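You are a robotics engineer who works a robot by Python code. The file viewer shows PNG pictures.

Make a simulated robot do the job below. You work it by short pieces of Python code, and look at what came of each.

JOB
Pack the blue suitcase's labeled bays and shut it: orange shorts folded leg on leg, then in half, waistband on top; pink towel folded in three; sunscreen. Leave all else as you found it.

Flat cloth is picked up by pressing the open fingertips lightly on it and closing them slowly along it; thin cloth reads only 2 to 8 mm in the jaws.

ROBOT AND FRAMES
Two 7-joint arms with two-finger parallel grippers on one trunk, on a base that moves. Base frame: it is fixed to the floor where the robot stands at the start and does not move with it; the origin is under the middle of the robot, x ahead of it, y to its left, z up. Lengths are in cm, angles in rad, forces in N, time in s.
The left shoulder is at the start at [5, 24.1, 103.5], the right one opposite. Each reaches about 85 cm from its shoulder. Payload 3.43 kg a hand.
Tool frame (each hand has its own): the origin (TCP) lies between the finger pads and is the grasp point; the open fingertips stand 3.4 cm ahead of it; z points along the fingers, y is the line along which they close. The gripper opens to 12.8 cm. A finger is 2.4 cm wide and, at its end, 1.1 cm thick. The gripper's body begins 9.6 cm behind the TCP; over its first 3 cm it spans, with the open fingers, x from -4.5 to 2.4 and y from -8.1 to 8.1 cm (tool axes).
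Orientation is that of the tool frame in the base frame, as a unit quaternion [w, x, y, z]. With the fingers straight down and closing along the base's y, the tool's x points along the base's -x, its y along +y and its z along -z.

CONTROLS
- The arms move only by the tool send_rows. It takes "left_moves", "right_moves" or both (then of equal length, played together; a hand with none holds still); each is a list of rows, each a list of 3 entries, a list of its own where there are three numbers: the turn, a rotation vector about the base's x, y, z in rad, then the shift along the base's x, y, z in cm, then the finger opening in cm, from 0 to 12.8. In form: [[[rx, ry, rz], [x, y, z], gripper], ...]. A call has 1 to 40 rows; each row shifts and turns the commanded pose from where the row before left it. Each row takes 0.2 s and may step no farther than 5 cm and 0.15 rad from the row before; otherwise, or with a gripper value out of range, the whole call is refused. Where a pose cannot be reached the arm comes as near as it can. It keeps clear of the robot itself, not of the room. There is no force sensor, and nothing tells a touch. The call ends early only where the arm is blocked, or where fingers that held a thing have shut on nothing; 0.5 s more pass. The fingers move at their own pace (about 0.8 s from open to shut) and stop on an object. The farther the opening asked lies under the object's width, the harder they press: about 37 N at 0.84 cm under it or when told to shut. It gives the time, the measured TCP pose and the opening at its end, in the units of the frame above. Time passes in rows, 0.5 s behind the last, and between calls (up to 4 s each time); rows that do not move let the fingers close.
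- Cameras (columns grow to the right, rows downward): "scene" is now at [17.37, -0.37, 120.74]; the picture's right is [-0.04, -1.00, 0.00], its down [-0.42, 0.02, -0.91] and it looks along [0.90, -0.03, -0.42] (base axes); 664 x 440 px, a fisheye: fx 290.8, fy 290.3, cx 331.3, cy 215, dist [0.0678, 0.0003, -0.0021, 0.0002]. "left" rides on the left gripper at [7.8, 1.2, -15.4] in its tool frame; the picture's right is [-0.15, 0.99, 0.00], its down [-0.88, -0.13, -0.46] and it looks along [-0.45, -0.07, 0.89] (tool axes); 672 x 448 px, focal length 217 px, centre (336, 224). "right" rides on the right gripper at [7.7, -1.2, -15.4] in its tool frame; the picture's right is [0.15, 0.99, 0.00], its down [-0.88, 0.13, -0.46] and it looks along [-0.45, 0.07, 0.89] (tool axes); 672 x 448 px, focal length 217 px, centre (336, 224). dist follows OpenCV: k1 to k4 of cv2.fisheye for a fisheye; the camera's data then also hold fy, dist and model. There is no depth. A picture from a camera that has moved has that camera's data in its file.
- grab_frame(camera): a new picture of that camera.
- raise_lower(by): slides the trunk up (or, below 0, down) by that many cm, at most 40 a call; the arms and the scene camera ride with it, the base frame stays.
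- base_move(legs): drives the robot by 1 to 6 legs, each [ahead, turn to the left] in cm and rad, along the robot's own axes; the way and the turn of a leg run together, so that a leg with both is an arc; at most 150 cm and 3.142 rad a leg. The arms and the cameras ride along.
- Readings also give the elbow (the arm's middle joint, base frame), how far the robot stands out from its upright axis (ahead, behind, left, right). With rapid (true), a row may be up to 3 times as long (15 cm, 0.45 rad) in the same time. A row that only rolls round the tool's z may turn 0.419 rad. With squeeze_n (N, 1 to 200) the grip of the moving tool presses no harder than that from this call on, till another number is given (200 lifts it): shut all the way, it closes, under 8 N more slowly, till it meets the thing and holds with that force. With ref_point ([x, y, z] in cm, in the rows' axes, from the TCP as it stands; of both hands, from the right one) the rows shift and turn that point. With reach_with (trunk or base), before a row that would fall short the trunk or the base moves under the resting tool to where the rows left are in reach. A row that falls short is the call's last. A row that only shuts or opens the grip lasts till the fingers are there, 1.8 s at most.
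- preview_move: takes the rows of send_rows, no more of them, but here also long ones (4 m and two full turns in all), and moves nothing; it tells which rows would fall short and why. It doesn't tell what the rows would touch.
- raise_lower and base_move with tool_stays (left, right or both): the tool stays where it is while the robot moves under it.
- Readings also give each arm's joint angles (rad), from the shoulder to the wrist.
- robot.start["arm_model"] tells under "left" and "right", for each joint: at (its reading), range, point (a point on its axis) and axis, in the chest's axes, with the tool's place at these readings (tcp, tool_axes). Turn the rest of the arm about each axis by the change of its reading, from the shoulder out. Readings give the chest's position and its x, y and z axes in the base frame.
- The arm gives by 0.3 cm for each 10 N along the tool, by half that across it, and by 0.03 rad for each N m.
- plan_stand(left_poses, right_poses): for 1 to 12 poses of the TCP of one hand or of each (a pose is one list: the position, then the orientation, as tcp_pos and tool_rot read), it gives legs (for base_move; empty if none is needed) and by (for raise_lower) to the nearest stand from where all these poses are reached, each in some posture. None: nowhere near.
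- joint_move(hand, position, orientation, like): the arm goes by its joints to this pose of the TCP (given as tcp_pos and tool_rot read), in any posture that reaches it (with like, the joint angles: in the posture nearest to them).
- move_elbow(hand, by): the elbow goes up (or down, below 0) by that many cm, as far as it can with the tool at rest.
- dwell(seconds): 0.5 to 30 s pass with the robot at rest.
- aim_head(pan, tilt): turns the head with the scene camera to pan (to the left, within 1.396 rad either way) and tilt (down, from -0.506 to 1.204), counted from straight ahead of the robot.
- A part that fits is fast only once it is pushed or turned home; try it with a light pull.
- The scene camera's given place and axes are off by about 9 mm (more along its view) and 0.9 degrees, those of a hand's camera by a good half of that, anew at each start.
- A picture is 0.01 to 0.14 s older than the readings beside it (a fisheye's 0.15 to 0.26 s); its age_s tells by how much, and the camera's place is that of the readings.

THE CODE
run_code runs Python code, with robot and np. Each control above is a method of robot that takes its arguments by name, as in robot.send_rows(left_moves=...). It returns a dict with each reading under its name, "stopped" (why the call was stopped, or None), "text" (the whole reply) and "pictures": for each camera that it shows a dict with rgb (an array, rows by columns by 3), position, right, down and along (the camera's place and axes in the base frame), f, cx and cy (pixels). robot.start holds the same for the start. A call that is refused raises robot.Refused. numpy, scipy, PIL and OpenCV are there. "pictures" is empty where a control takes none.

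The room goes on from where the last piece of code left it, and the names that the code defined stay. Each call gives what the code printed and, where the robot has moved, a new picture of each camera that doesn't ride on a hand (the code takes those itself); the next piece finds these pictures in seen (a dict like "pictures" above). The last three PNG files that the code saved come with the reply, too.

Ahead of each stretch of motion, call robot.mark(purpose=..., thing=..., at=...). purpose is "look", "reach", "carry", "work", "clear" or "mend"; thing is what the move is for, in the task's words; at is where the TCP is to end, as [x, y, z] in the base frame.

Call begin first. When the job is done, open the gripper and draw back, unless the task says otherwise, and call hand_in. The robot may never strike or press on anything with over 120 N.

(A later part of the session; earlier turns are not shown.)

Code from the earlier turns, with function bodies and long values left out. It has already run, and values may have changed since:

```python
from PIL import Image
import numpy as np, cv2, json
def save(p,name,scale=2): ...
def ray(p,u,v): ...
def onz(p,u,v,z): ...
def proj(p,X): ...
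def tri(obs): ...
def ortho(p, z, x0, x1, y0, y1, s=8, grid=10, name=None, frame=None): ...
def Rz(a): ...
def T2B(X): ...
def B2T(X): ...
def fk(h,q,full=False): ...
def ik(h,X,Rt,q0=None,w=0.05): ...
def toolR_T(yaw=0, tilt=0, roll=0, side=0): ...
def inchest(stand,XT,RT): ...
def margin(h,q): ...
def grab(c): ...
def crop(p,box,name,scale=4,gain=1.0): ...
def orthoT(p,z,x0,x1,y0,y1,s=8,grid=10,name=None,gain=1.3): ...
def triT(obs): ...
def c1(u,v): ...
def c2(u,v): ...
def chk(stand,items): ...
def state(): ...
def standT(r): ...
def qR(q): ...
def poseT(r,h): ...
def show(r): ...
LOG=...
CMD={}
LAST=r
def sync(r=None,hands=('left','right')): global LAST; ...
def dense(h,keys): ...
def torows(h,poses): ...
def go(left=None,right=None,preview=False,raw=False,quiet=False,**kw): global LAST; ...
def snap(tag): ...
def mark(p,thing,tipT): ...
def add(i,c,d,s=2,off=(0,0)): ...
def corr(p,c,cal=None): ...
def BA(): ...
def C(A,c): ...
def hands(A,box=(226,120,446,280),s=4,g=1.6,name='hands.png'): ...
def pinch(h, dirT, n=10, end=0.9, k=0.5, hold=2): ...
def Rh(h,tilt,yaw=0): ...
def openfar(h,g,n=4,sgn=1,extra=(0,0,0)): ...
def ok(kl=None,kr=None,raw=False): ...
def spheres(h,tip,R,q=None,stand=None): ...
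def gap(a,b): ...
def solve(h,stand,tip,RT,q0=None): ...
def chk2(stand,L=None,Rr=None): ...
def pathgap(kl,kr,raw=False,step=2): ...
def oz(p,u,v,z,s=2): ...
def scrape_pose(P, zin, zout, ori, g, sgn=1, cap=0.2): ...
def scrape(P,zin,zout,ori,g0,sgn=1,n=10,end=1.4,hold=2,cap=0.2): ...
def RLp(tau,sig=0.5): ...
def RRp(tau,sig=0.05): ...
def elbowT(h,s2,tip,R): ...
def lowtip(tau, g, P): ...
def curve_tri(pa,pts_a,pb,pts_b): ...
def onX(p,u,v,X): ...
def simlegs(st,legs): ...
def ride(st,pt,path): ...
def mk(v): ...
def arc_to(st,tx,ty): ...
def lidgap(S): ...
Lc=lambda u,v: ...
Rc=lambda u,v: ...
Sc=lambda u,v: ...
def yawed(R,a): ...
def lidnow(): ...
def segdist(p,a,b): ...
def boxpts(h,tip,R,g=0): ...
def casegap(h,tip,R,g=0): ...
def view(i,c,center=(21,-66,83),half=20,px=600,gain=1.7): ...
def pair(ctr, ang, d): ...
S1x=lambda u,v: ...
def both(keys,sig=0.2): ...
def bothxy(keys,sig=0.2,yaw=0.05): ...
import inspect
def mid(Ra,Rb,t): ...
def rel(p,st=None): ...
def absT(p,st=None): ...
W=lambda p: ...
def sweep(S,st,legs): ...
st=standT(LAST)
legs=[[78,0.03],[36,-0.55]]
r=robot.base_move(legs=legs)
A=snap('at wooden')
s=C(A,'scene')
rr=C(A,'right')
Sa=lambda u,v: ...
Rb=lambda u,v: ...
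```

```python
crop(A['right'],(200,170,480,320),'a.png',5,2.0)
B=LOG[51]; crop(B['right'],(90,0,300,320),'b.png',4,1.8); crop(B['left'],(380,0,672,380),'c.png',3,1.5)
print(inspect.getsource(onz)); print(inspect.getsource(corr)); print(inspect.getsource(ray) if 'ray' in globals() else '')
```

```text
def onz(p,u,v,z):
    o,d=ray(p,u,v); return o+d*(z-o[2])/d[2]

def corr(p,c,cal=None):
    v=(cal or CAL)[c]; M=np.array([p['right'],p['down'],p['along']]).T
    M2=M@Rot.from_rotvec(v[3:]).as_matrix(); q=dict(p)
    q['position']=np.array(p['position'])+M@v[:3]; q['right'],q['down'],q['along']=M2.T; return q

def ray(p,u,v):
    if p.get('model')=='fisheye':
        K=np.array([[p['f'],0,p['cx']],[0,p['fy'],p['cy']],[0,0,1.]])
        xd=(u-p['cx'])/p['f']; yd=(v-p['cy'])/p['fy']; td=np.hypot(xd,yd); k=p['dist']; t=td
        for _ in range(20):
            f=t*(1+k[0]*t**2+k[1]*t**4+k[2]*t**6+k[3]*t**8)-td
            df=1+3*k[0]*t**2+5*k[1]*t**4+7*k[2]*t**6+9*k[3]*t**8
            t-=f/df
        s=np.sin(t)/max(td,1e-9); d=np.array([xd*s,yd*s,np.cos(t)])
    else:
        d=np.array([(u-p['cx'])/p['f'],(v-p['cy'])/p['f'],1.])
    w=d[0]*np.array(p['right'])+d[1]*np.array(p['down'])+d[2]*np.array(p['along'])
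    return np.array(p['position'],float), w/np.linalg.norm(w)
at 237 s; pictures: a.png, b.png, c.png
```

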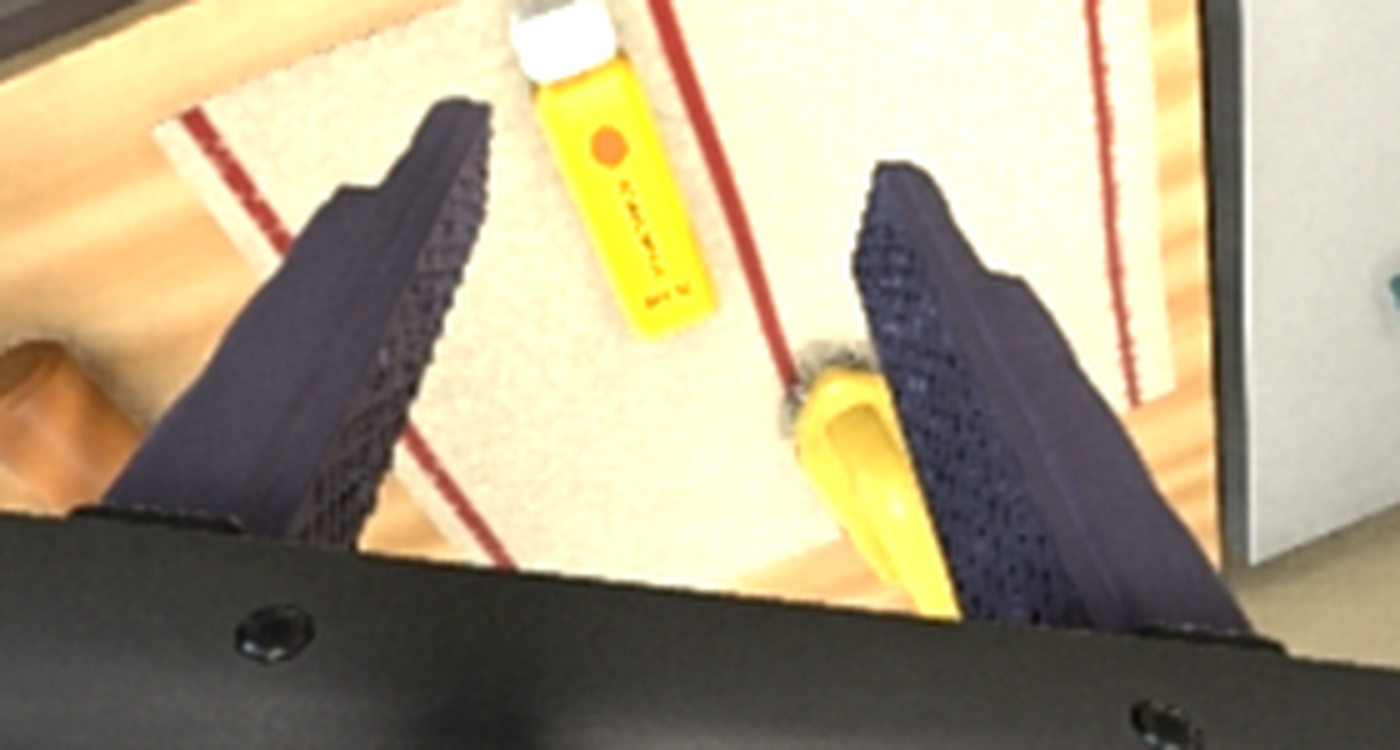

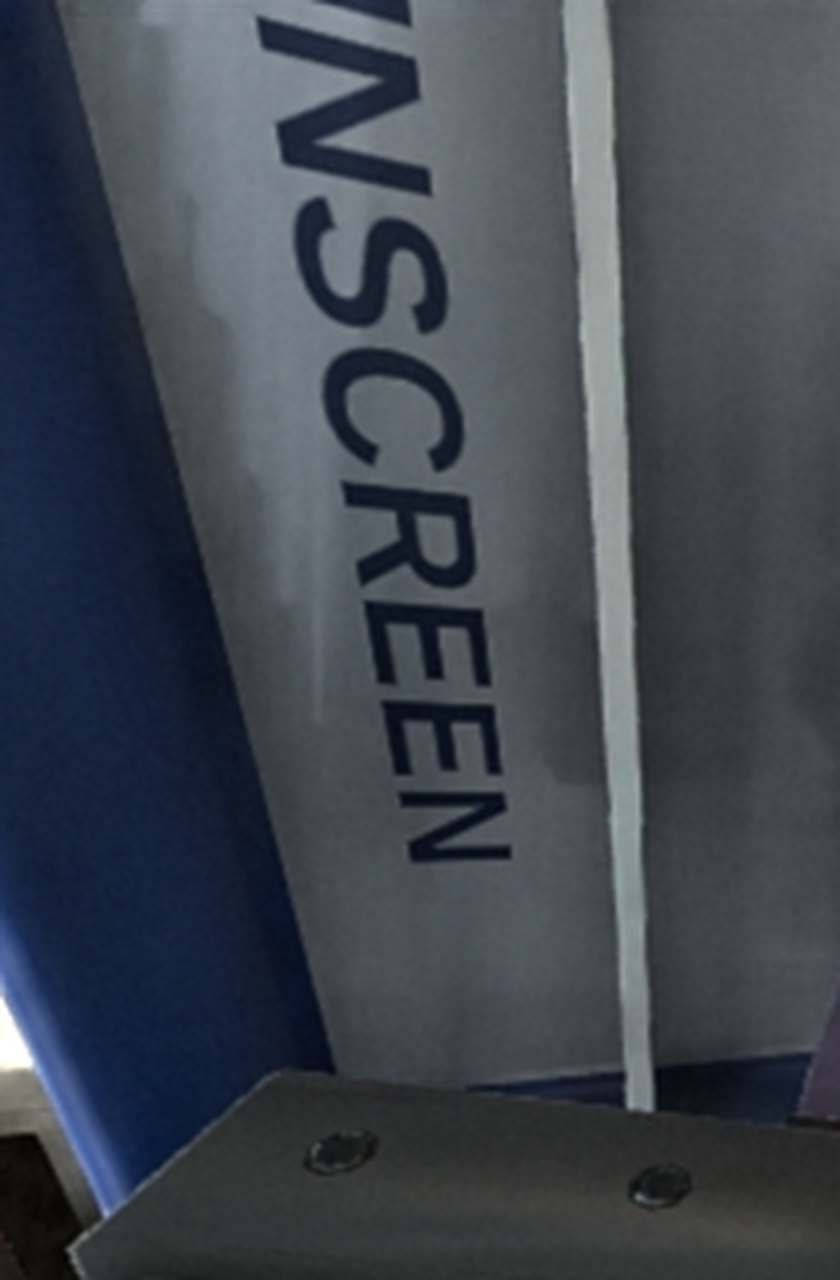

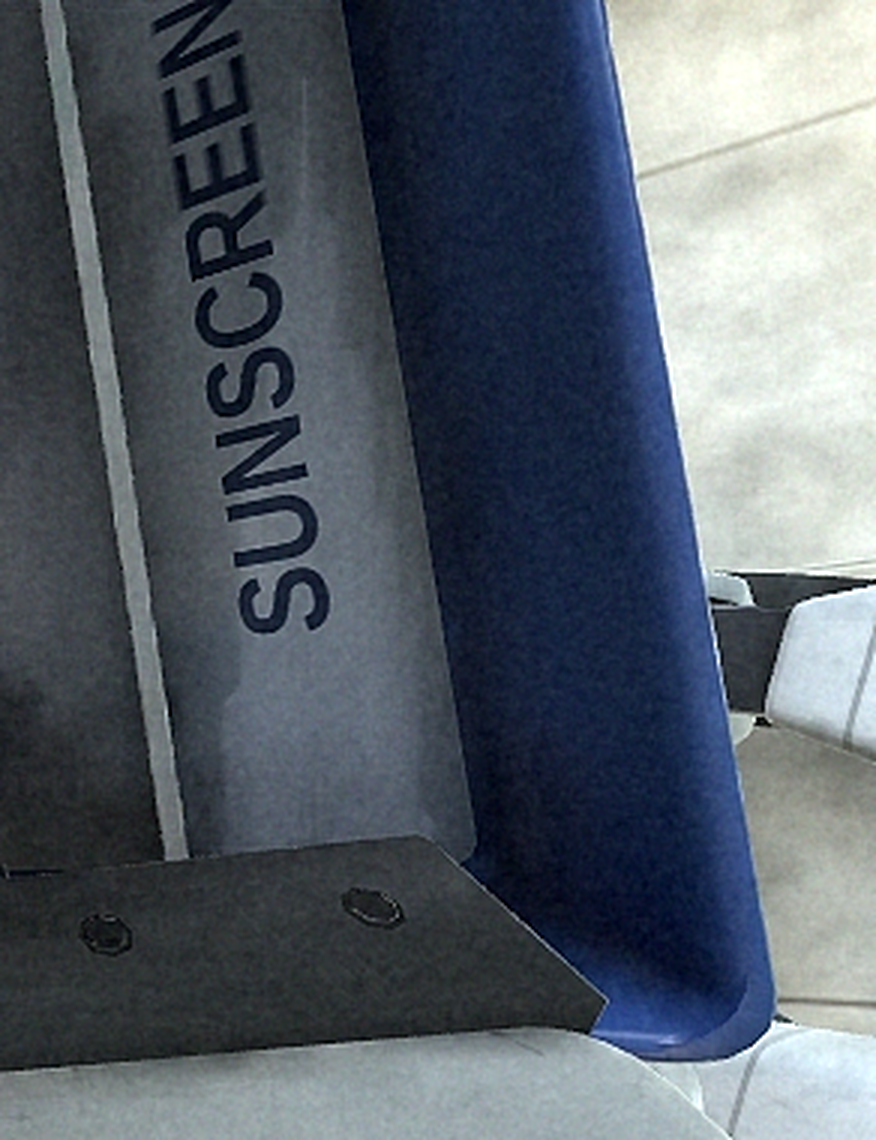

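```python
Bl,Br=C(B,'left'),C(B,'right')
Pl=lambda u,v:(Bl,380+u/3,v/3); Pr=lambda u,v:(Br,90+u/4,v/4)
print('floor text',triT([Pl(190,215),Pr(479,608)]),triT([Pl(197,282),Pr(468,490)]))
for z in (80.8,81.3):
    print('front wall foot',z,[oz(*Pl(u,v),z,1) for u,v in ((343,0),(410,420),(476,840))],[oz(*Pr(u,v),z,1) for u,v in ((58,0),(200,560),(334,1070))])
print('div top near edge',[oz(*Pl(u,v),85.9,1) for u,v in ((60,0),(125,440),(186,850))],[oz(*Pr(u,v),85.9,1) for u,v in ((563,0),(594,560),(627,1100))])
print('div top far edge',[oz(*Pr(u,v),85.9,1) for u,v in ((610,0),(634,560),(655,1100))])
print('front wall top outer',[oz(*Pl(u,v),87.7,1) for u,v in ((606,0),(690,480),(775,1000))],'inner',oz(*Pl(748,985),87.7,1))
# finger profile in tool frame
Xt,Rt=poseT(LAST,'right')
def toolpt(p,u,v,xp):
    o,d=ray(p,u,v); o2=Rt.T@(B2T(o)-Xt); d2=Rt.T@(B2T(o+d)-B2T(o)); return (o2+d2*(xp-o2[0])/d2[0]).round(2)
for nm,pts in (('A outer',((440,102),(412,145),(382,185),(340,186),(240,315),(105,500))),('A inner',((478,104),(410,240),(290,525))),('B outer',((925,170),(985,268),(1022,278),(1135,440),(1250,630))),('B inner',((885,165),(965,345),(1100,615)))):
    print(nm,[toolpt(rr,200+u/5,170+v/5,1.2)[1:] for u,v in pts])
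```

```text
floor text (array([   7.8, -100.2,   80. ]), [0.09, 0.09]) (array([  7.9, -97.9,  80.7]), [0.09, 0.09])
front wall foot 80.8 [array([   3.73, -103.68,   80.8 ]), array([  3.74, -92.7 ,  80.8 ]), array([  3.77, -82.15,  80.8 ])] [array([  3.85, -92.32,  80.8 ]), array([  3.79, -99.54,  80.8 ]), array([   3.8 , -111.03,   80.8 ])]
front wall foot 81.3 [array([   3.89, -103.29,   81.3 ]), array([  3.9 , -92.58,  81.3 ]), array([  3.93, -82.29,  81.3 ])] [array([  4.02, -92.4 ,  81.3 ]), array([  3.97, -99.43,  81.3 ]), array([   3.97, -110.64,   81.3 ])]
div top near edge [array([  10.25, -102.6 ,   85.9 ]), array([ 10.25, -92.5 ,  85.9 ]), array([ 10.24, -83.45,  85.9 ])] [array([ 10.29, -91.96,  85.9 ]), array([ 10.27, -98.  ,  85.9 ]), array([  10.3 , -108.44,   85.9 ])]
div top far edge [array([ 10.78, -91.83,  85.9 ]), array([ 10.82, -97.95,  85.9 ]), array([  10.83, -108.52,   85.9 ])]
front wall top outer [array([  2.82, -96.58,  87.7 ]), array([  2.81, -89.23,  87.7 ]), array([  2.86, -81.64,  87.7 ])] inner [  3.11 -81.84  87.7 ]
A outer [array([-4.53,  2.99]), array([-4.55,  0.76]), array([-4.62, -0.96]), array([-5.17, -1.19]), array([-5.24, -5.03]), array([-5.24, -8.3 ])]
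A inner [array([-3.88,  3.16]), array([-3.86, -2.62]), array([-3.65, -8.35])]
B outer [array([4.4 , 2.98]), array([ 4.49, -1.04]), array([ 5.01, -1.22]), array([ 5.16, -5.34]), array([ 5.09, -8.33])]
B inner [array([3.64, 2.95]), array([ 3.55, -3.56]), array([ 3.64, -8.35])]
at 237 s; pictures: none, as the robot has not moved
```

```python
Rg=toolR_T(-0.03,0.22,0)
P=np.array([21.6,70.85,81.3])
kr=[(9,P-4.5*Rg[:,2],Rg,6.0)]
chk2(standT(LAST),None,(P,Rg))
if ok(None,kr):
    mark('reach','sunscreen',P)
    r=go(None,kr)
    A2=snap('pre bottle'); s2=C(A2,'scene'); r2=C(A2,'right')
    crop(A2['right'],(236,120,436,300),'b.png',6,1.2)
    crop(A2['scene'],(420,150,560,290),'a.png',7,1.2)
```

```text
[-24.87  45.02   1.08 103.61] r [ 2.24  0.81 -2.27  1.96 -1.42  1.36 -1.04] err 0.0 m 0.29 
9 rows {'right_moves': (1.89, 0.058)} every row is in reach
t 239.8 stopped None stand [-24.861  45.066   1.083 103.68 ]
  left tcp [-25.9   87.51 104.19] tip [-24.67  87.97 101.05] z [ 0.36   0.135 -0.923] y [-0.449 -0.842 -0.298] w 3.64 q [ 2.17  1.1  -1.43  2.1  -1.11  1.62 -0.49] elb [-61.  85. 113.]
  right tcp [19.85 70.93 89.01] tip [20.6  70.91 85.69] z [ 0.22  -0.006 -0.976] y [0.031 1.    0.   ] w 6.08 q [ 2.28  0.82 -2.17  1.95 -1.35  1.47 -1.05] elb [ 26.  44. 117.]
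  err right [-0.02  0.03  0.  ] [ 0.    -0.002 -0.001]
at 240 s; pictures: scene, b.png, a.png
```

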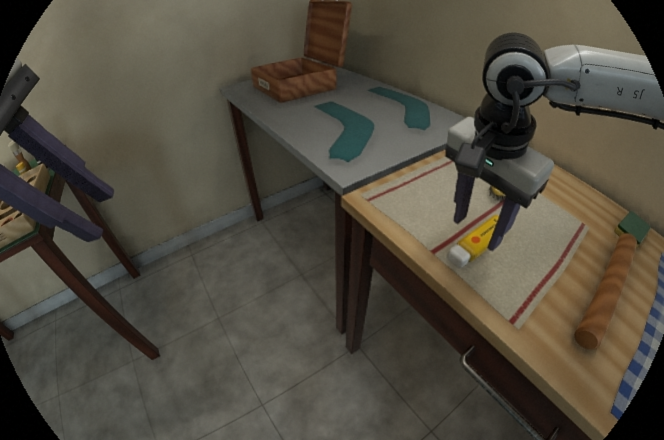

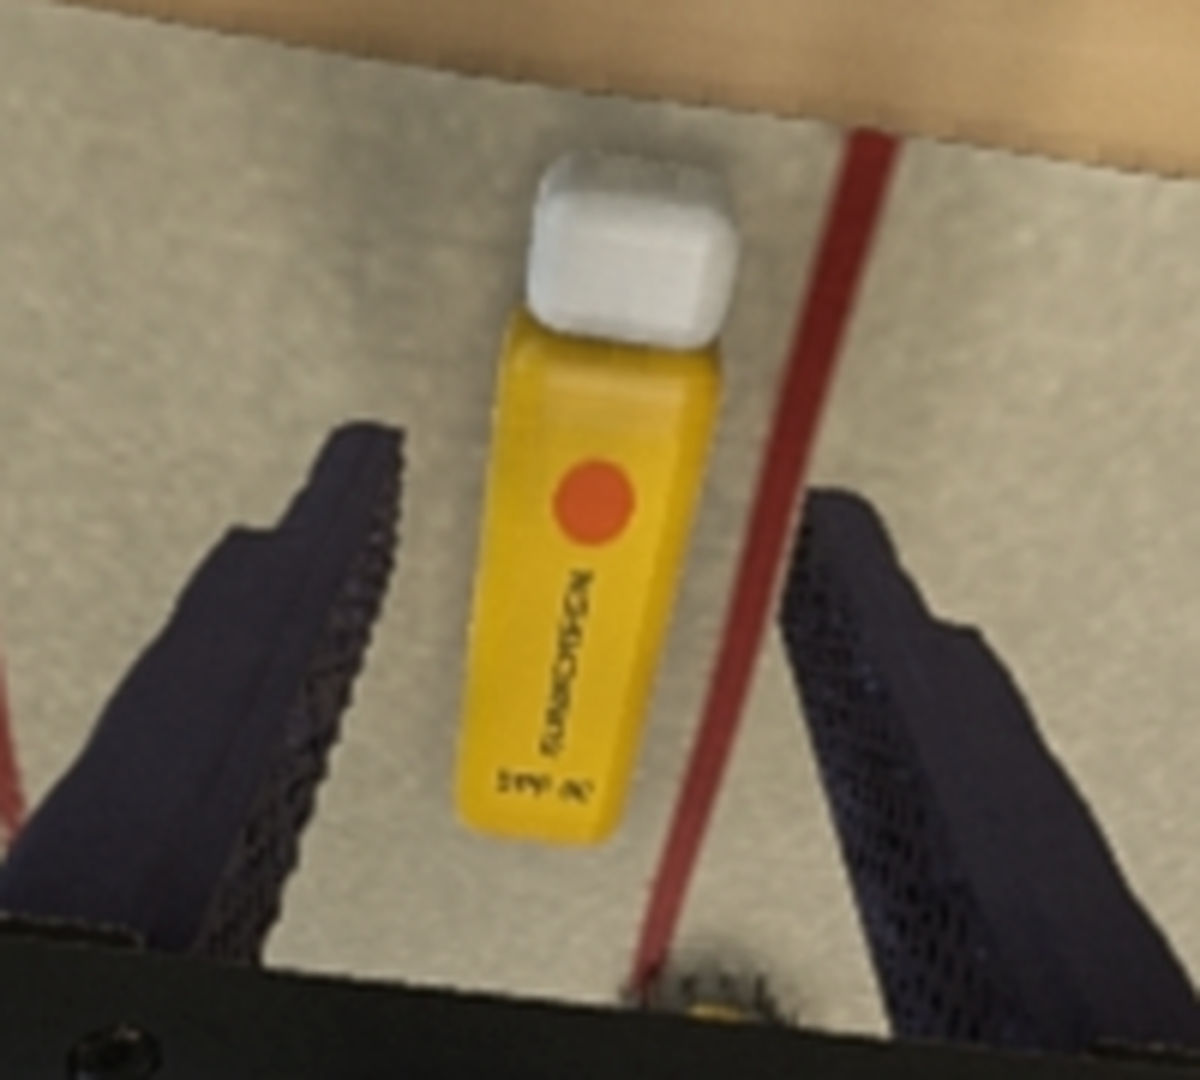

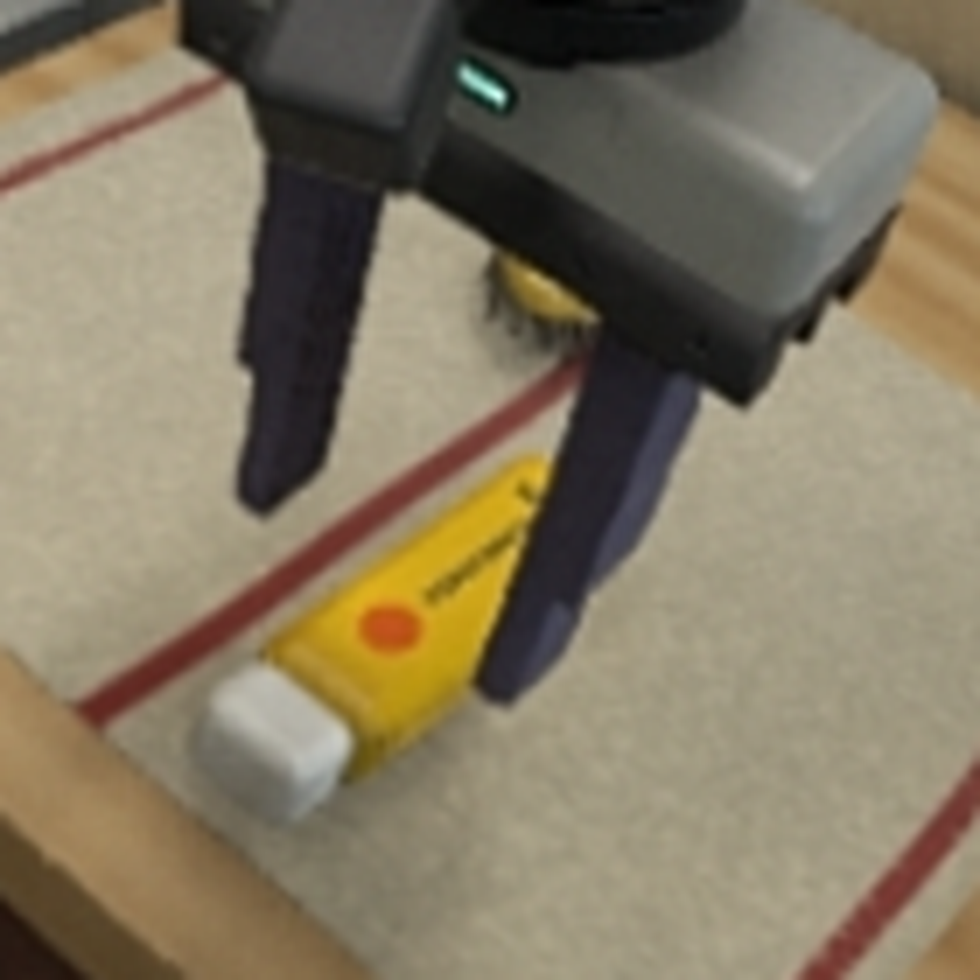

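```python
R2=lambda u,v:(r2,236+u/6,120+v/6); S2=lambda u,v:(s2,420+u/7,150+v/7)
print('sun',triT([R2(594,502),S2(391,628)]),triT([R2(594,502),Rb(406,488)]),triT([R2(594,502),Rb(406,488),Sa(489,472)]))
print('spf',triT([R2(545,787),Sa(762,266)]),triT([R2(545,787),Rb(535,818)]))
print('stripe',triT([R2(875,133),S2(88,720)]),triT([R2(875,133),Rb(462,10)]))
for z in (81.6,82.0):
    print(z,[oz(*R2(u,v),z,1) for u,v in ((503,350),(722,380),(456,800),(620,820),(530,230),(738,240))])
print('scene fingertips', triT([S2(268,510),(r2,236+835/6,120+495/6)]))
```

```text
sun (array([21.7, 70.8, 83.5]), [0.06, 0.06]) (array([22.2, 70.9, 82.7]), [0.01, 0.01]) (array([21.8, 70.9, 83.3]), [0.05, 0.05, 0.06])
spf (array([29.5, 70.6, 83.2]), [0.09, 0.09]) (array([29.7, 70.6, 82.9]), [0.03, 0.03])
stripe (array([15.6, 74.7, 80.8]), [0.03, 0.03]) (array([15.7, 74.8, 80.5]), [0.03, 0.03])
81.6 [array([19.89, 68.97, 81.6 ]), array([19.98, 72.95, 81.6 ]), array([31.76, 68.65, 81.6 ]), array([31.89, 72.57, 81.6 ]), array([17.61, 69.28, 81.6 ]), array([17.35, 72.76, 81.6 ])]
82.0 [array([19.68, 68.99, 82.  ]), array([19.77, 72.9 , 82.  ]), array([31.32, 68.68, 82.  ]), array([31.45, 72.53, 82.  ]), array([17.44, 69.29, 82.  ]), array([17.18, 72.71, 82.  ])]
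scene fingertips (array([19.1, 74.1, 86.5]), [0.21, 0.21])
at 240 s; pictures: none, as the robot has not moved
```

```python
P=np.array([21.7,70.88,81.3])
kr=[(4,P,Rg,5.4),(5,P,Rg,5.4)]
r=go(None,kr)
r=go(None,[(1,None,None,0)],squeeze_n=16)
A2=snap('grip bottle'); s2=C(A2,'scene'); r2=C(A2,'right')
crop(A2['right'],(236,120,436,300),'b.png',6,1.2)
crop(A2['scene'],(420,170,560,310),'a.png',7,1.2)
```

```text
t 241.7 stopped None stand [-24.864  45.056   1.083 103.66 ]
  left tcp [-25.9   87.51 104.19] tip [-24.67  87.97 101.05] z [ 0.36   0.135 -0.923] y [-0.449 -0.842 -0.298] w 3.64 q [ 2.17  1.1  -1.43  2.1  -1.11  1.62 -0.49] elb [-61.  85. 113.]
  right tcp [21.02 70.86 84.61] tip [21.77 70.83 81.29] z [ 0.22  -0.008 -0.976] y [ 0.031  1.    -0.002] w 5.36 q [ 2.16  0.85 -2.18  1.96 -1.46  1.42 -1.03] elb [ 27.  44. 115.]
  err right [ 0.07 -0.05 -0.01] [-0.002 -0.002 -0.001]
t 243.3 stopped None stand [-24.861  45.066   1.083 103.66 ]
  left tcp [-25.9   87.51 104.19] tip [-24.67  87.97 101.05] z [ 0.36   0.135 -0.923] y [-0.449 -0.842 -0.298] w 3.64 q [ 2.17  1.1  -1.43  2.1  -1.11  1.62 -0.49] elb [-61.  85. 113.]
  right tcp [21.02 70.86 84.62] tip [21.77 70.83 81.3 ] z [ 0.22  -0.008 -0.976] y [ 0.031  1.    -0.002] w 3.96 q [ 2.16  0.85 -2.18  1.96 -1.46  1.42 -1.03] elb [ 27.  44. 115.]
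  err right [ 0.07 -0.05  0.  ] [-0.002 -0.002 -0.001]
at 243 s; pictures: scene, b.png, a.png
```

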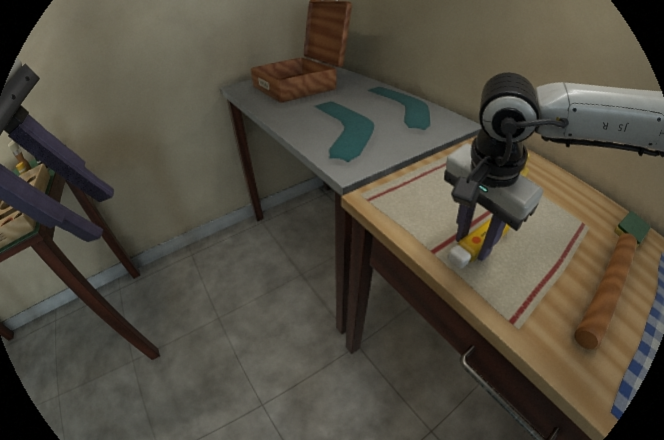

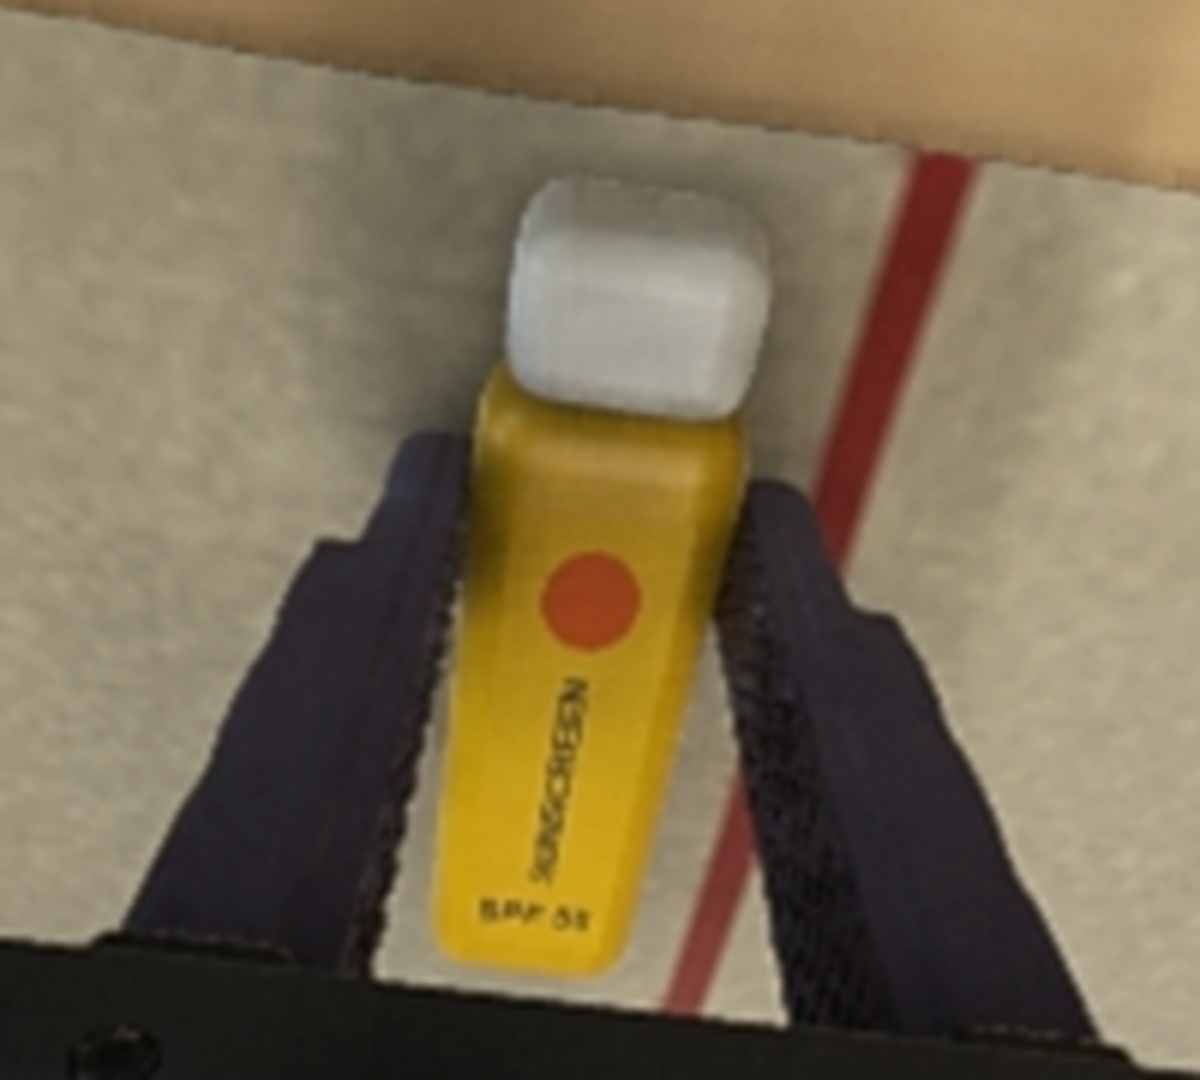

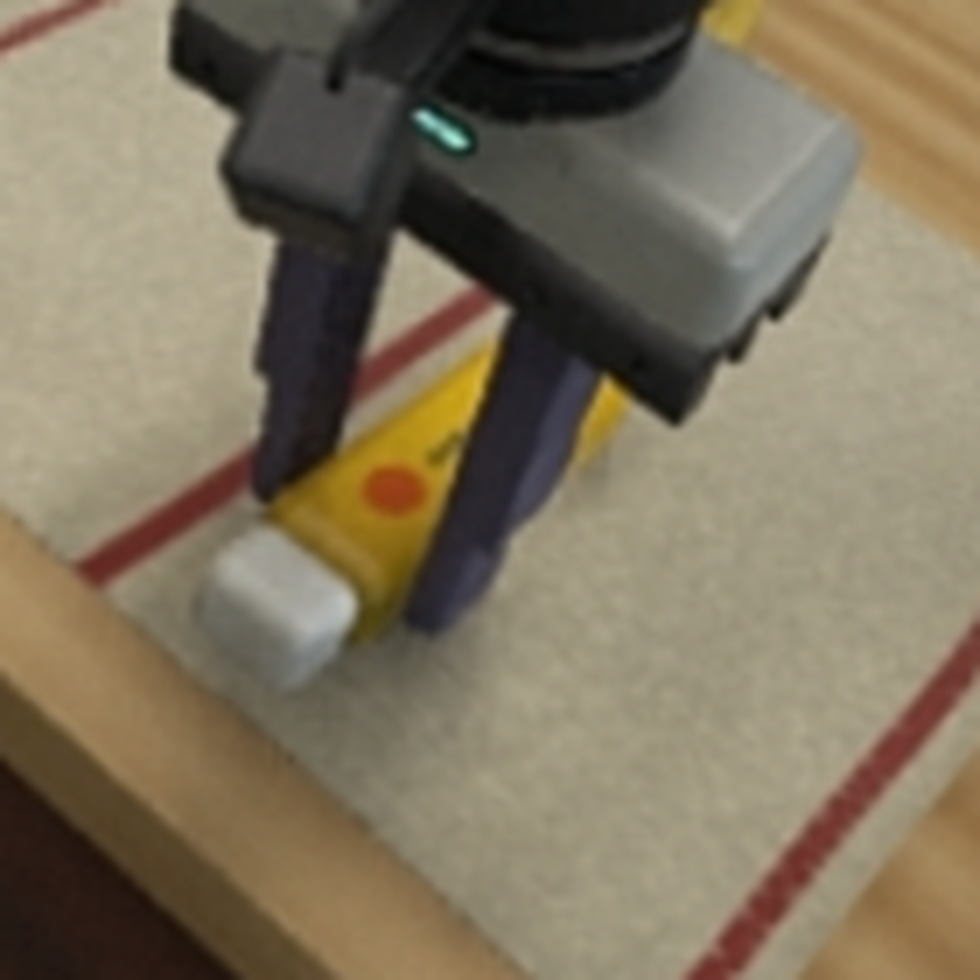

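```python
mark('carry','sunscreen',(7,-93,83.5))
r=go(None,[(2,P+[0,0,0.8],None,0),(5,P+[-0.5,0,5],None,0)])
A3=snap('lift bottle')
ims=[np.array(Image.fromarray(a['right']['rgb']).crop((266,130,406,300)).resize((700,850),Image.LANCZOS)) for a in (A2,A3)]
Image.fromarray(np.hstack(ims)).save('b.png')
crop(A3['scene'],(420,150,560,290),'a.png',6,1.2)
```

```text
t 244.8 stopped None stand [-24.852  45.064   1.083 103.66 ]
  left tcp [-25.88  87.52 104.18] tip [-24.67  87.98 101.04] z [ 0.358  0.134 -0.924] y [-0.45  -0.843 -0.296] w 3.64 q [ 2.17  1.1  -1.43  2.1  -1.11  1.62 -0.49] elb [-61.  85. 113.]
  right tcp [20.48 70.84 89.6 ] tip [21.22 70.81 86.28] z [ 0.218 -0.008 -0.976] y [ 0.031  1.    -0.001] w 3.96 q [ 2.24  0.85 -2.11  1.94 -1.37  1.53 -1.07] elb [ 27.  43. 116.]
  err right [ 0.02 -0.07 -0.02] [-0.001  0.    -0.001]
at 245 s; pictures: scene, b.png, a.png
```

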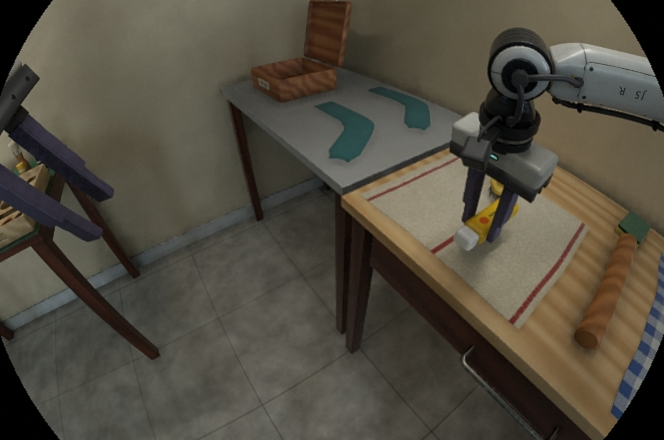

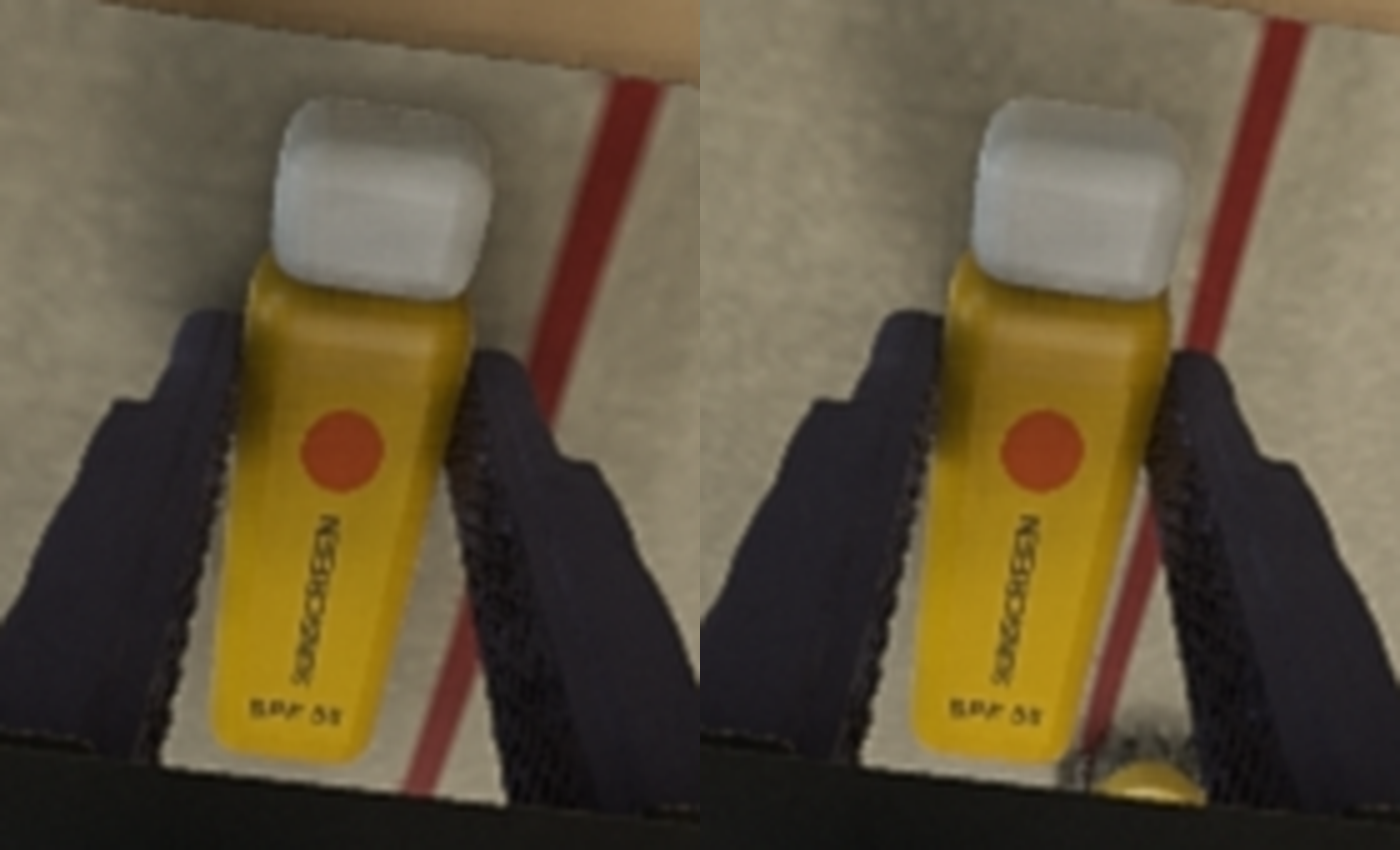

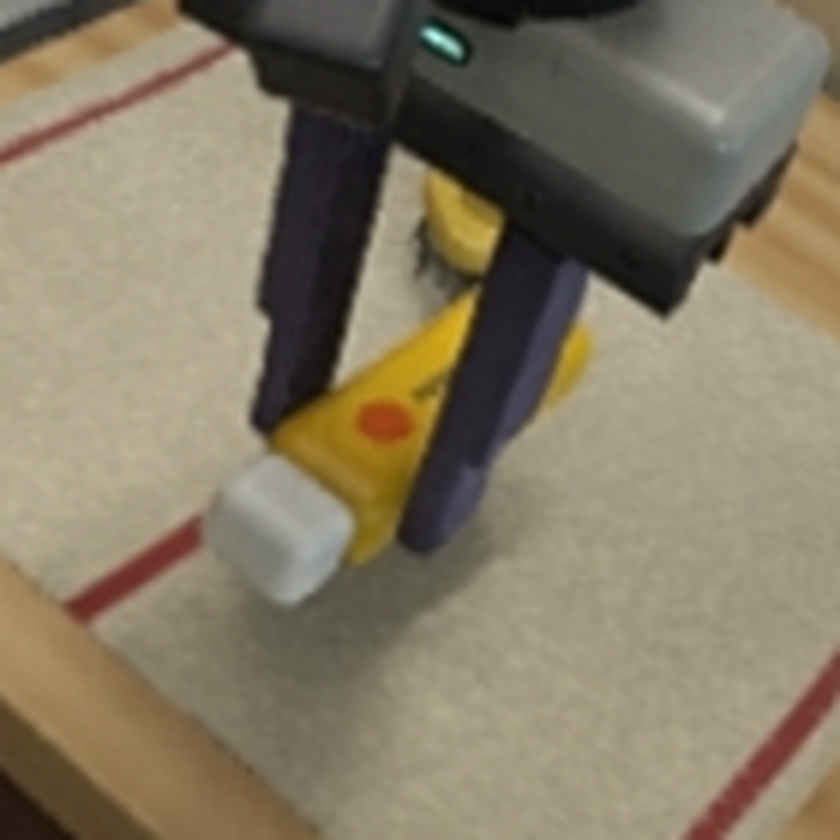

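```python
def Rlid(beta,phi): return toolR_T(0,np.pi/2-beta,np.pi,-phi)
print(Rlid(0.6,0.9).round(2))
HY,HZ,RH=-112.6,88.0,35.3
def barpt(a,X=33): return np.array([X,HY+RH*np.cos(a),HZ+RH*np.sin(a)])
for s_ in ((-27,-67,-0.15,103.6),(-27,-72,-0.15,103.6),(-26,-70,0.0,103.6),(-28,-70,-0.3,103.6)):
    s_=np.array(s_); print('stand',s_)
    Pp=((7,-92,84),RRp(0,0.0)); q,e,er=solve('right',s_,*Pp); print(' place',q.round(2),round(e+30*er,1),round(margin('right',q),2),lidgap(spheres('right',*Pp,q,s_)),elbowT('right',s_,*Pp))
    for a,phi,beta in ((102,0,0.58),(75,0.3,0.58),(50,0.55,0.6),(25,0.8,0.62),(2,1.0,0.65)):
        Rr=Rlid(beta,phi); tp=barpt(np.radians(a),32)+1.3*Rr[:,2]
        q,e,er=solve('right',s_,tp,Rr,q); print('  ',a,q.round(2),round(e+30*er,1),round(margin('right',q),2),elbowT('right',s_,tp,Rr))
```

```text
[[ 0.56  0.    0.83]
 [ 0.65 -0.62 -0.44]
 [ 0.51  0.78 -0.35]]
stand [-27.   -67.    -0.15 103.6 ]
 place [ 2.22  0.82 -2.07  2.11 -1.2   1.37 -0.58] 0.0 0.4 5.9 (array([ -11., -116.,  116.]), array([  7., -92., 111.]))
   102 [ 2.44  0.83 -1.97  0.91 -1.19  1.15 -0.1 ] 0.0 0.52 (array([ -14., -115.,  120.]), array([  11., -120.,  137.]))
   75 [ 2.59  0.69 -2.05  1.42 -1.53  1.12  0.4 ] 0.0 0.38 (array([ -14., -112.,  123.]), array([ 11., -99., 136.]))
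   50 [ 2.53  0.39 -2.04  1.64 -1.76  1.23  0.79] 0.0 0.44 (array([  -7., -106.,  123.]), array([ 11., -82., 127.]))
   25 [ 2.37  0.01 -2.13  1.68 -1.92  1.37  1.08] 0.0 0.41 (array([  1., -98., 118.]), array([ 11., -70., 113.]))
   2 [ 2.09 -0.3  -2.31  1.54 -2.03  1.48  1.23] 0.0 0.1 (array([  5., -91., 109.]), array([ 12., -64.,  98.]))
stand [-27.   -72.    -0.15 103.6 ]
 place [ 2.2   0.67 -2.02  2.1  -1.16  1.31 -0.46] 0.0 0.41 3.2 (array([  -8., -117.,  118.]), array([  7., -92., 111.]))
   102 [ 2.48  0.84 -1.97  1.09 -1.26  1.12  0.08] 0.0 0.48 (array([ -15., -120.,  120.]), array([  11., -120.,  137.]))
   75 [ 2.59  0.6  -2.04  1.45 -1.53  1.13  0.52] 0.0 0.37 (array([ -12., -116.,  124.]), array([ 11., -99., 136.]))
   50 [ 2.53  0.25 -2.03  1.58 -1.72  1.26  0.84] 0.0 0.43 (array([  -5., -107.,  124.]), array([ 11., -82., 127.]))
   25 [ 2.38 -0.15 -2.12  1.55 -1.83  1.37  1.08] 0.0 0.25 (array([  1., -98., 119.]), array([ 11., -70., 113.]))
   2 [ 2.02 -0.4  -2.24  1.38 -2.02  1.54  1.15] 0.0 0.0 (array([  4., -91., 110.]), array([ 12., -64.,  98.]))
stand [-26.  -70.    0.  103.6]
 place [ 2.31  0.97 -2.11  2.28 -1.21  1.39 -0.4 ] 0.0 0.23 1.7 (array([  -6., -119.,  116.]), array([  7., -92., 111.]))
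   102 [ 2.64  1.08 -1.99  1.21 -1.41  1.26  0.09] 0.0 0.32 (array([ -12., -121.,  117.]), array([  11., -120.,  137.]))
   75 [ 2.68  0.86 -2.03  1.61 -1.64  1.3   0.51] 0.0 0.28 (array([  -9., -117.,  121.]), array([ 11., -99., 136.]))
   50 [ 2.59  0.5  -2.05  1.78 -1.78  1.39  0.87] 0.0 0.37 (array([  -2., -109.,  123.]), array([ 11., -82., 127.]))
   25 [ 2.39  0.1  -2.13  1.79 -1.9   1.51  1.15] 0.0 0.43 (array([  5., -99., 119.]), array([ 11., -70., 113.]))
   2 [ 2.09 -0.21 -2.3   1.64 -1.99  1.6   1.3 ] 0.0 0.19 (array([  9., -91., 111.]), array([ 12., -64.,  98.]))
stand [-28.  -70.   -0.3 103.6]
 place [ 2.12  0.52 -1.97  1.92 -1.15  1.32 -0.62] 0.0 0.59 6.7 (array([ -11., -115.,  118.]), array([  7., -92., 111.]))
   102 [ 2.3   0.56 -1.89  0.74 -1.1   1.1  -0.12] 0.0 0.67 (array([ -15., -115.,  121.]), array([  11., -120.,  137.]))
   75 [ 2.49  0.41 -2.02  1.23 -1.42  1.02  0.38] 0.0 0.48 (array([ -15., -111.,  125.]), array([ 11., -99., 136.]))
   50 [ 2.48  0.11 -2.01  1.41 -1.68  1.13  0.74] 0.0 0.49 (array([  -9., -104.,  124.]), array([ 11., -82., 127.]))
   25 [ 2.27 -0.22 -2.01  1.4  -1.95  1.35  0.95] 0.0 0.19 (array([ -3., -96., 119.]), array([ 11., -70., 113.]))
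   2 [ 1.8  -0.4  -2.02  1.24 -2.35  1.61  0.93] 0.0 0.0 (array([ -0., -89., 109.]), array([ 12., -64.,  98.]))
at 245 s; pictures: none, as the robot has not moved
```

```python
st=standT(LAST)
TR=(absT((41,-21,99)),Rz(st[2])@RRp(0.2,0.15))
kr=[(3,CMD['right'][0]+[-1.5,0,5],None,0),(9,TR[0],TR[1],0)]
if ok(None,kr): r=go(None,kr)
st=standT(LAST)
legs=[[-36,0.56],[-76.5,-0.03]]; p=simlegs(st,legs); print(p[[9,19]].round(2))
legs.append([0,float(-0.1-p[-1][2])])
q=np.array(LAST['right_joint angles']); S=spheres('right',*CMD['right'],q,st)
g,path=sweep(S,st,legs); print(min(g),path[-1],legs)
```

```text
9 rows {'right_moves': (1.85, 0.083)} every row is in reach
t 247.1 stopped None stand [-24.852  45.064   1.083 103.63 ]
  left tcp [-25.89  87.52 104.17] tip [-24.68  87.98 101.03] z [ 0.358  0.134 -0.924] y [-0.45  -0.843 -0.296] w 3.64 q [ 2.17  1.1  -1.43  2.1  -1.11  1.62 -0.49] elb [-61.  85. 113.]
  right tcp [ 12.15  71.01 102.26] tip [12.92 71.37 98.97] z [ 0.226  0.104 -0.969] y [0.456 0.867 0.199] w 3.96 q [ 2.51  0.7  -1.97  1.93 -1.09  1.63 -0.48] elb [ 22.  43. 123.]
  err right [ 0.   -0.08 -0.03] [-0.001 -0.002  0.003]
[[-32.18  10.29   1.64]
 [-27.8  -66.08   1.61]]
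6.8 [-27.796 -66.08   -0.1  ] [[-36, 0.56], [-76.5, -0.03], [0, -1.7131217511722743]]
at 247 s; pictures: scene
```

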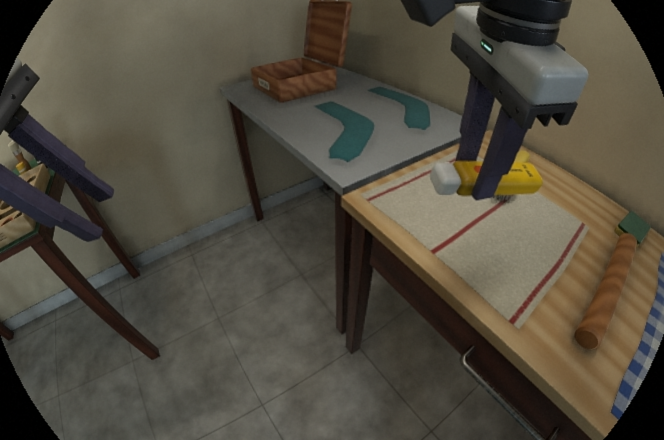

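```python
r=robot.base_move(legs=legs[:2]); sync(r); show(r)
st=standT(LAST); q=np.array(LAST['right_joint angles']); S=spheres('right',*CMD['right'],q,st)
lg=[[0,float(-0.1-st[2])]]
g,path=sweep(S,st,lg); print(min(g),path[-1])
if min(g)>3.5 and st[0]<-23 and not r['stopped']:
    r=robot.base_move(legs=lg); sync(r); show(r)
A=snap('back at case'); s=C(A,'scene'); rr=C(A,'right'); l=C(A,'left')
Image.fromarray(np.clip(A['scene']['rgb']*1.4,0,255).astype(np.uint8)).resize((1328,880),Image.LANCZOS).save('s.png')
Image.fromarray(np.clip(A['right']['rgb']*1.5,0,255).astype(np.uint8)).resize((1344,896),Image.LANCZOS).save('h.png')
```

```text
t 253.2 stopped None stand [-27.617 -66.095   1.62  103.63 ]
  left tcp [-50.25 -30.15 104.18] tip [-49.44 -29.13 101.04] z [ 0.239  0.299 -0.924] y [ 0.045 -0.954 -0.297] w 3.64 q [ 2.17  1.1  -1.43  2.1  -1.11  1.62 -0.49] elb [-79. -51. 113.]
  right tcp [ -9.03 -24.81 102.24] tip [ -8.56 -24.12  98.94] z [ 0.137  0.203 -0.97 ] y [-0.05   0.979  0.198] w 3.96 q [ 2.51  0.71 -1.97  1.93 -1.09  1.63 -0.49] elb [ 14. -44. 123.]
6.6 [-27.617 -66.095  -0.1  ]
t 257.7 stopped None stand [-27.609 -66.107  -0.101 103.63 ]
  left tcp [ 11.34 -49.14 104.15] tip [ 12.22 -50.09 101.01] z [ 0.26  -0.281 -0.924] y [-0.95   0.099 -0.297] w 3.64 q [ 2.17  1.1  -1.42  2.1  -1.11  1.62 -0.49] elb [ -5. -17. 113.]
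  right tcp [ 10.38 -90.66 102.22] tip [ 10.99 -91.24  98.92] z [ 0.179 -0.168 -0.969] y [ 0.976 -0.097  0.197] w 3.96 q [ 2.51  0.71 -1.97  1.93 -1.09  1.63 -0.48] elb [ -12. -111.  123.]
at 258 s; pictures: scene, s.png, h.png
```

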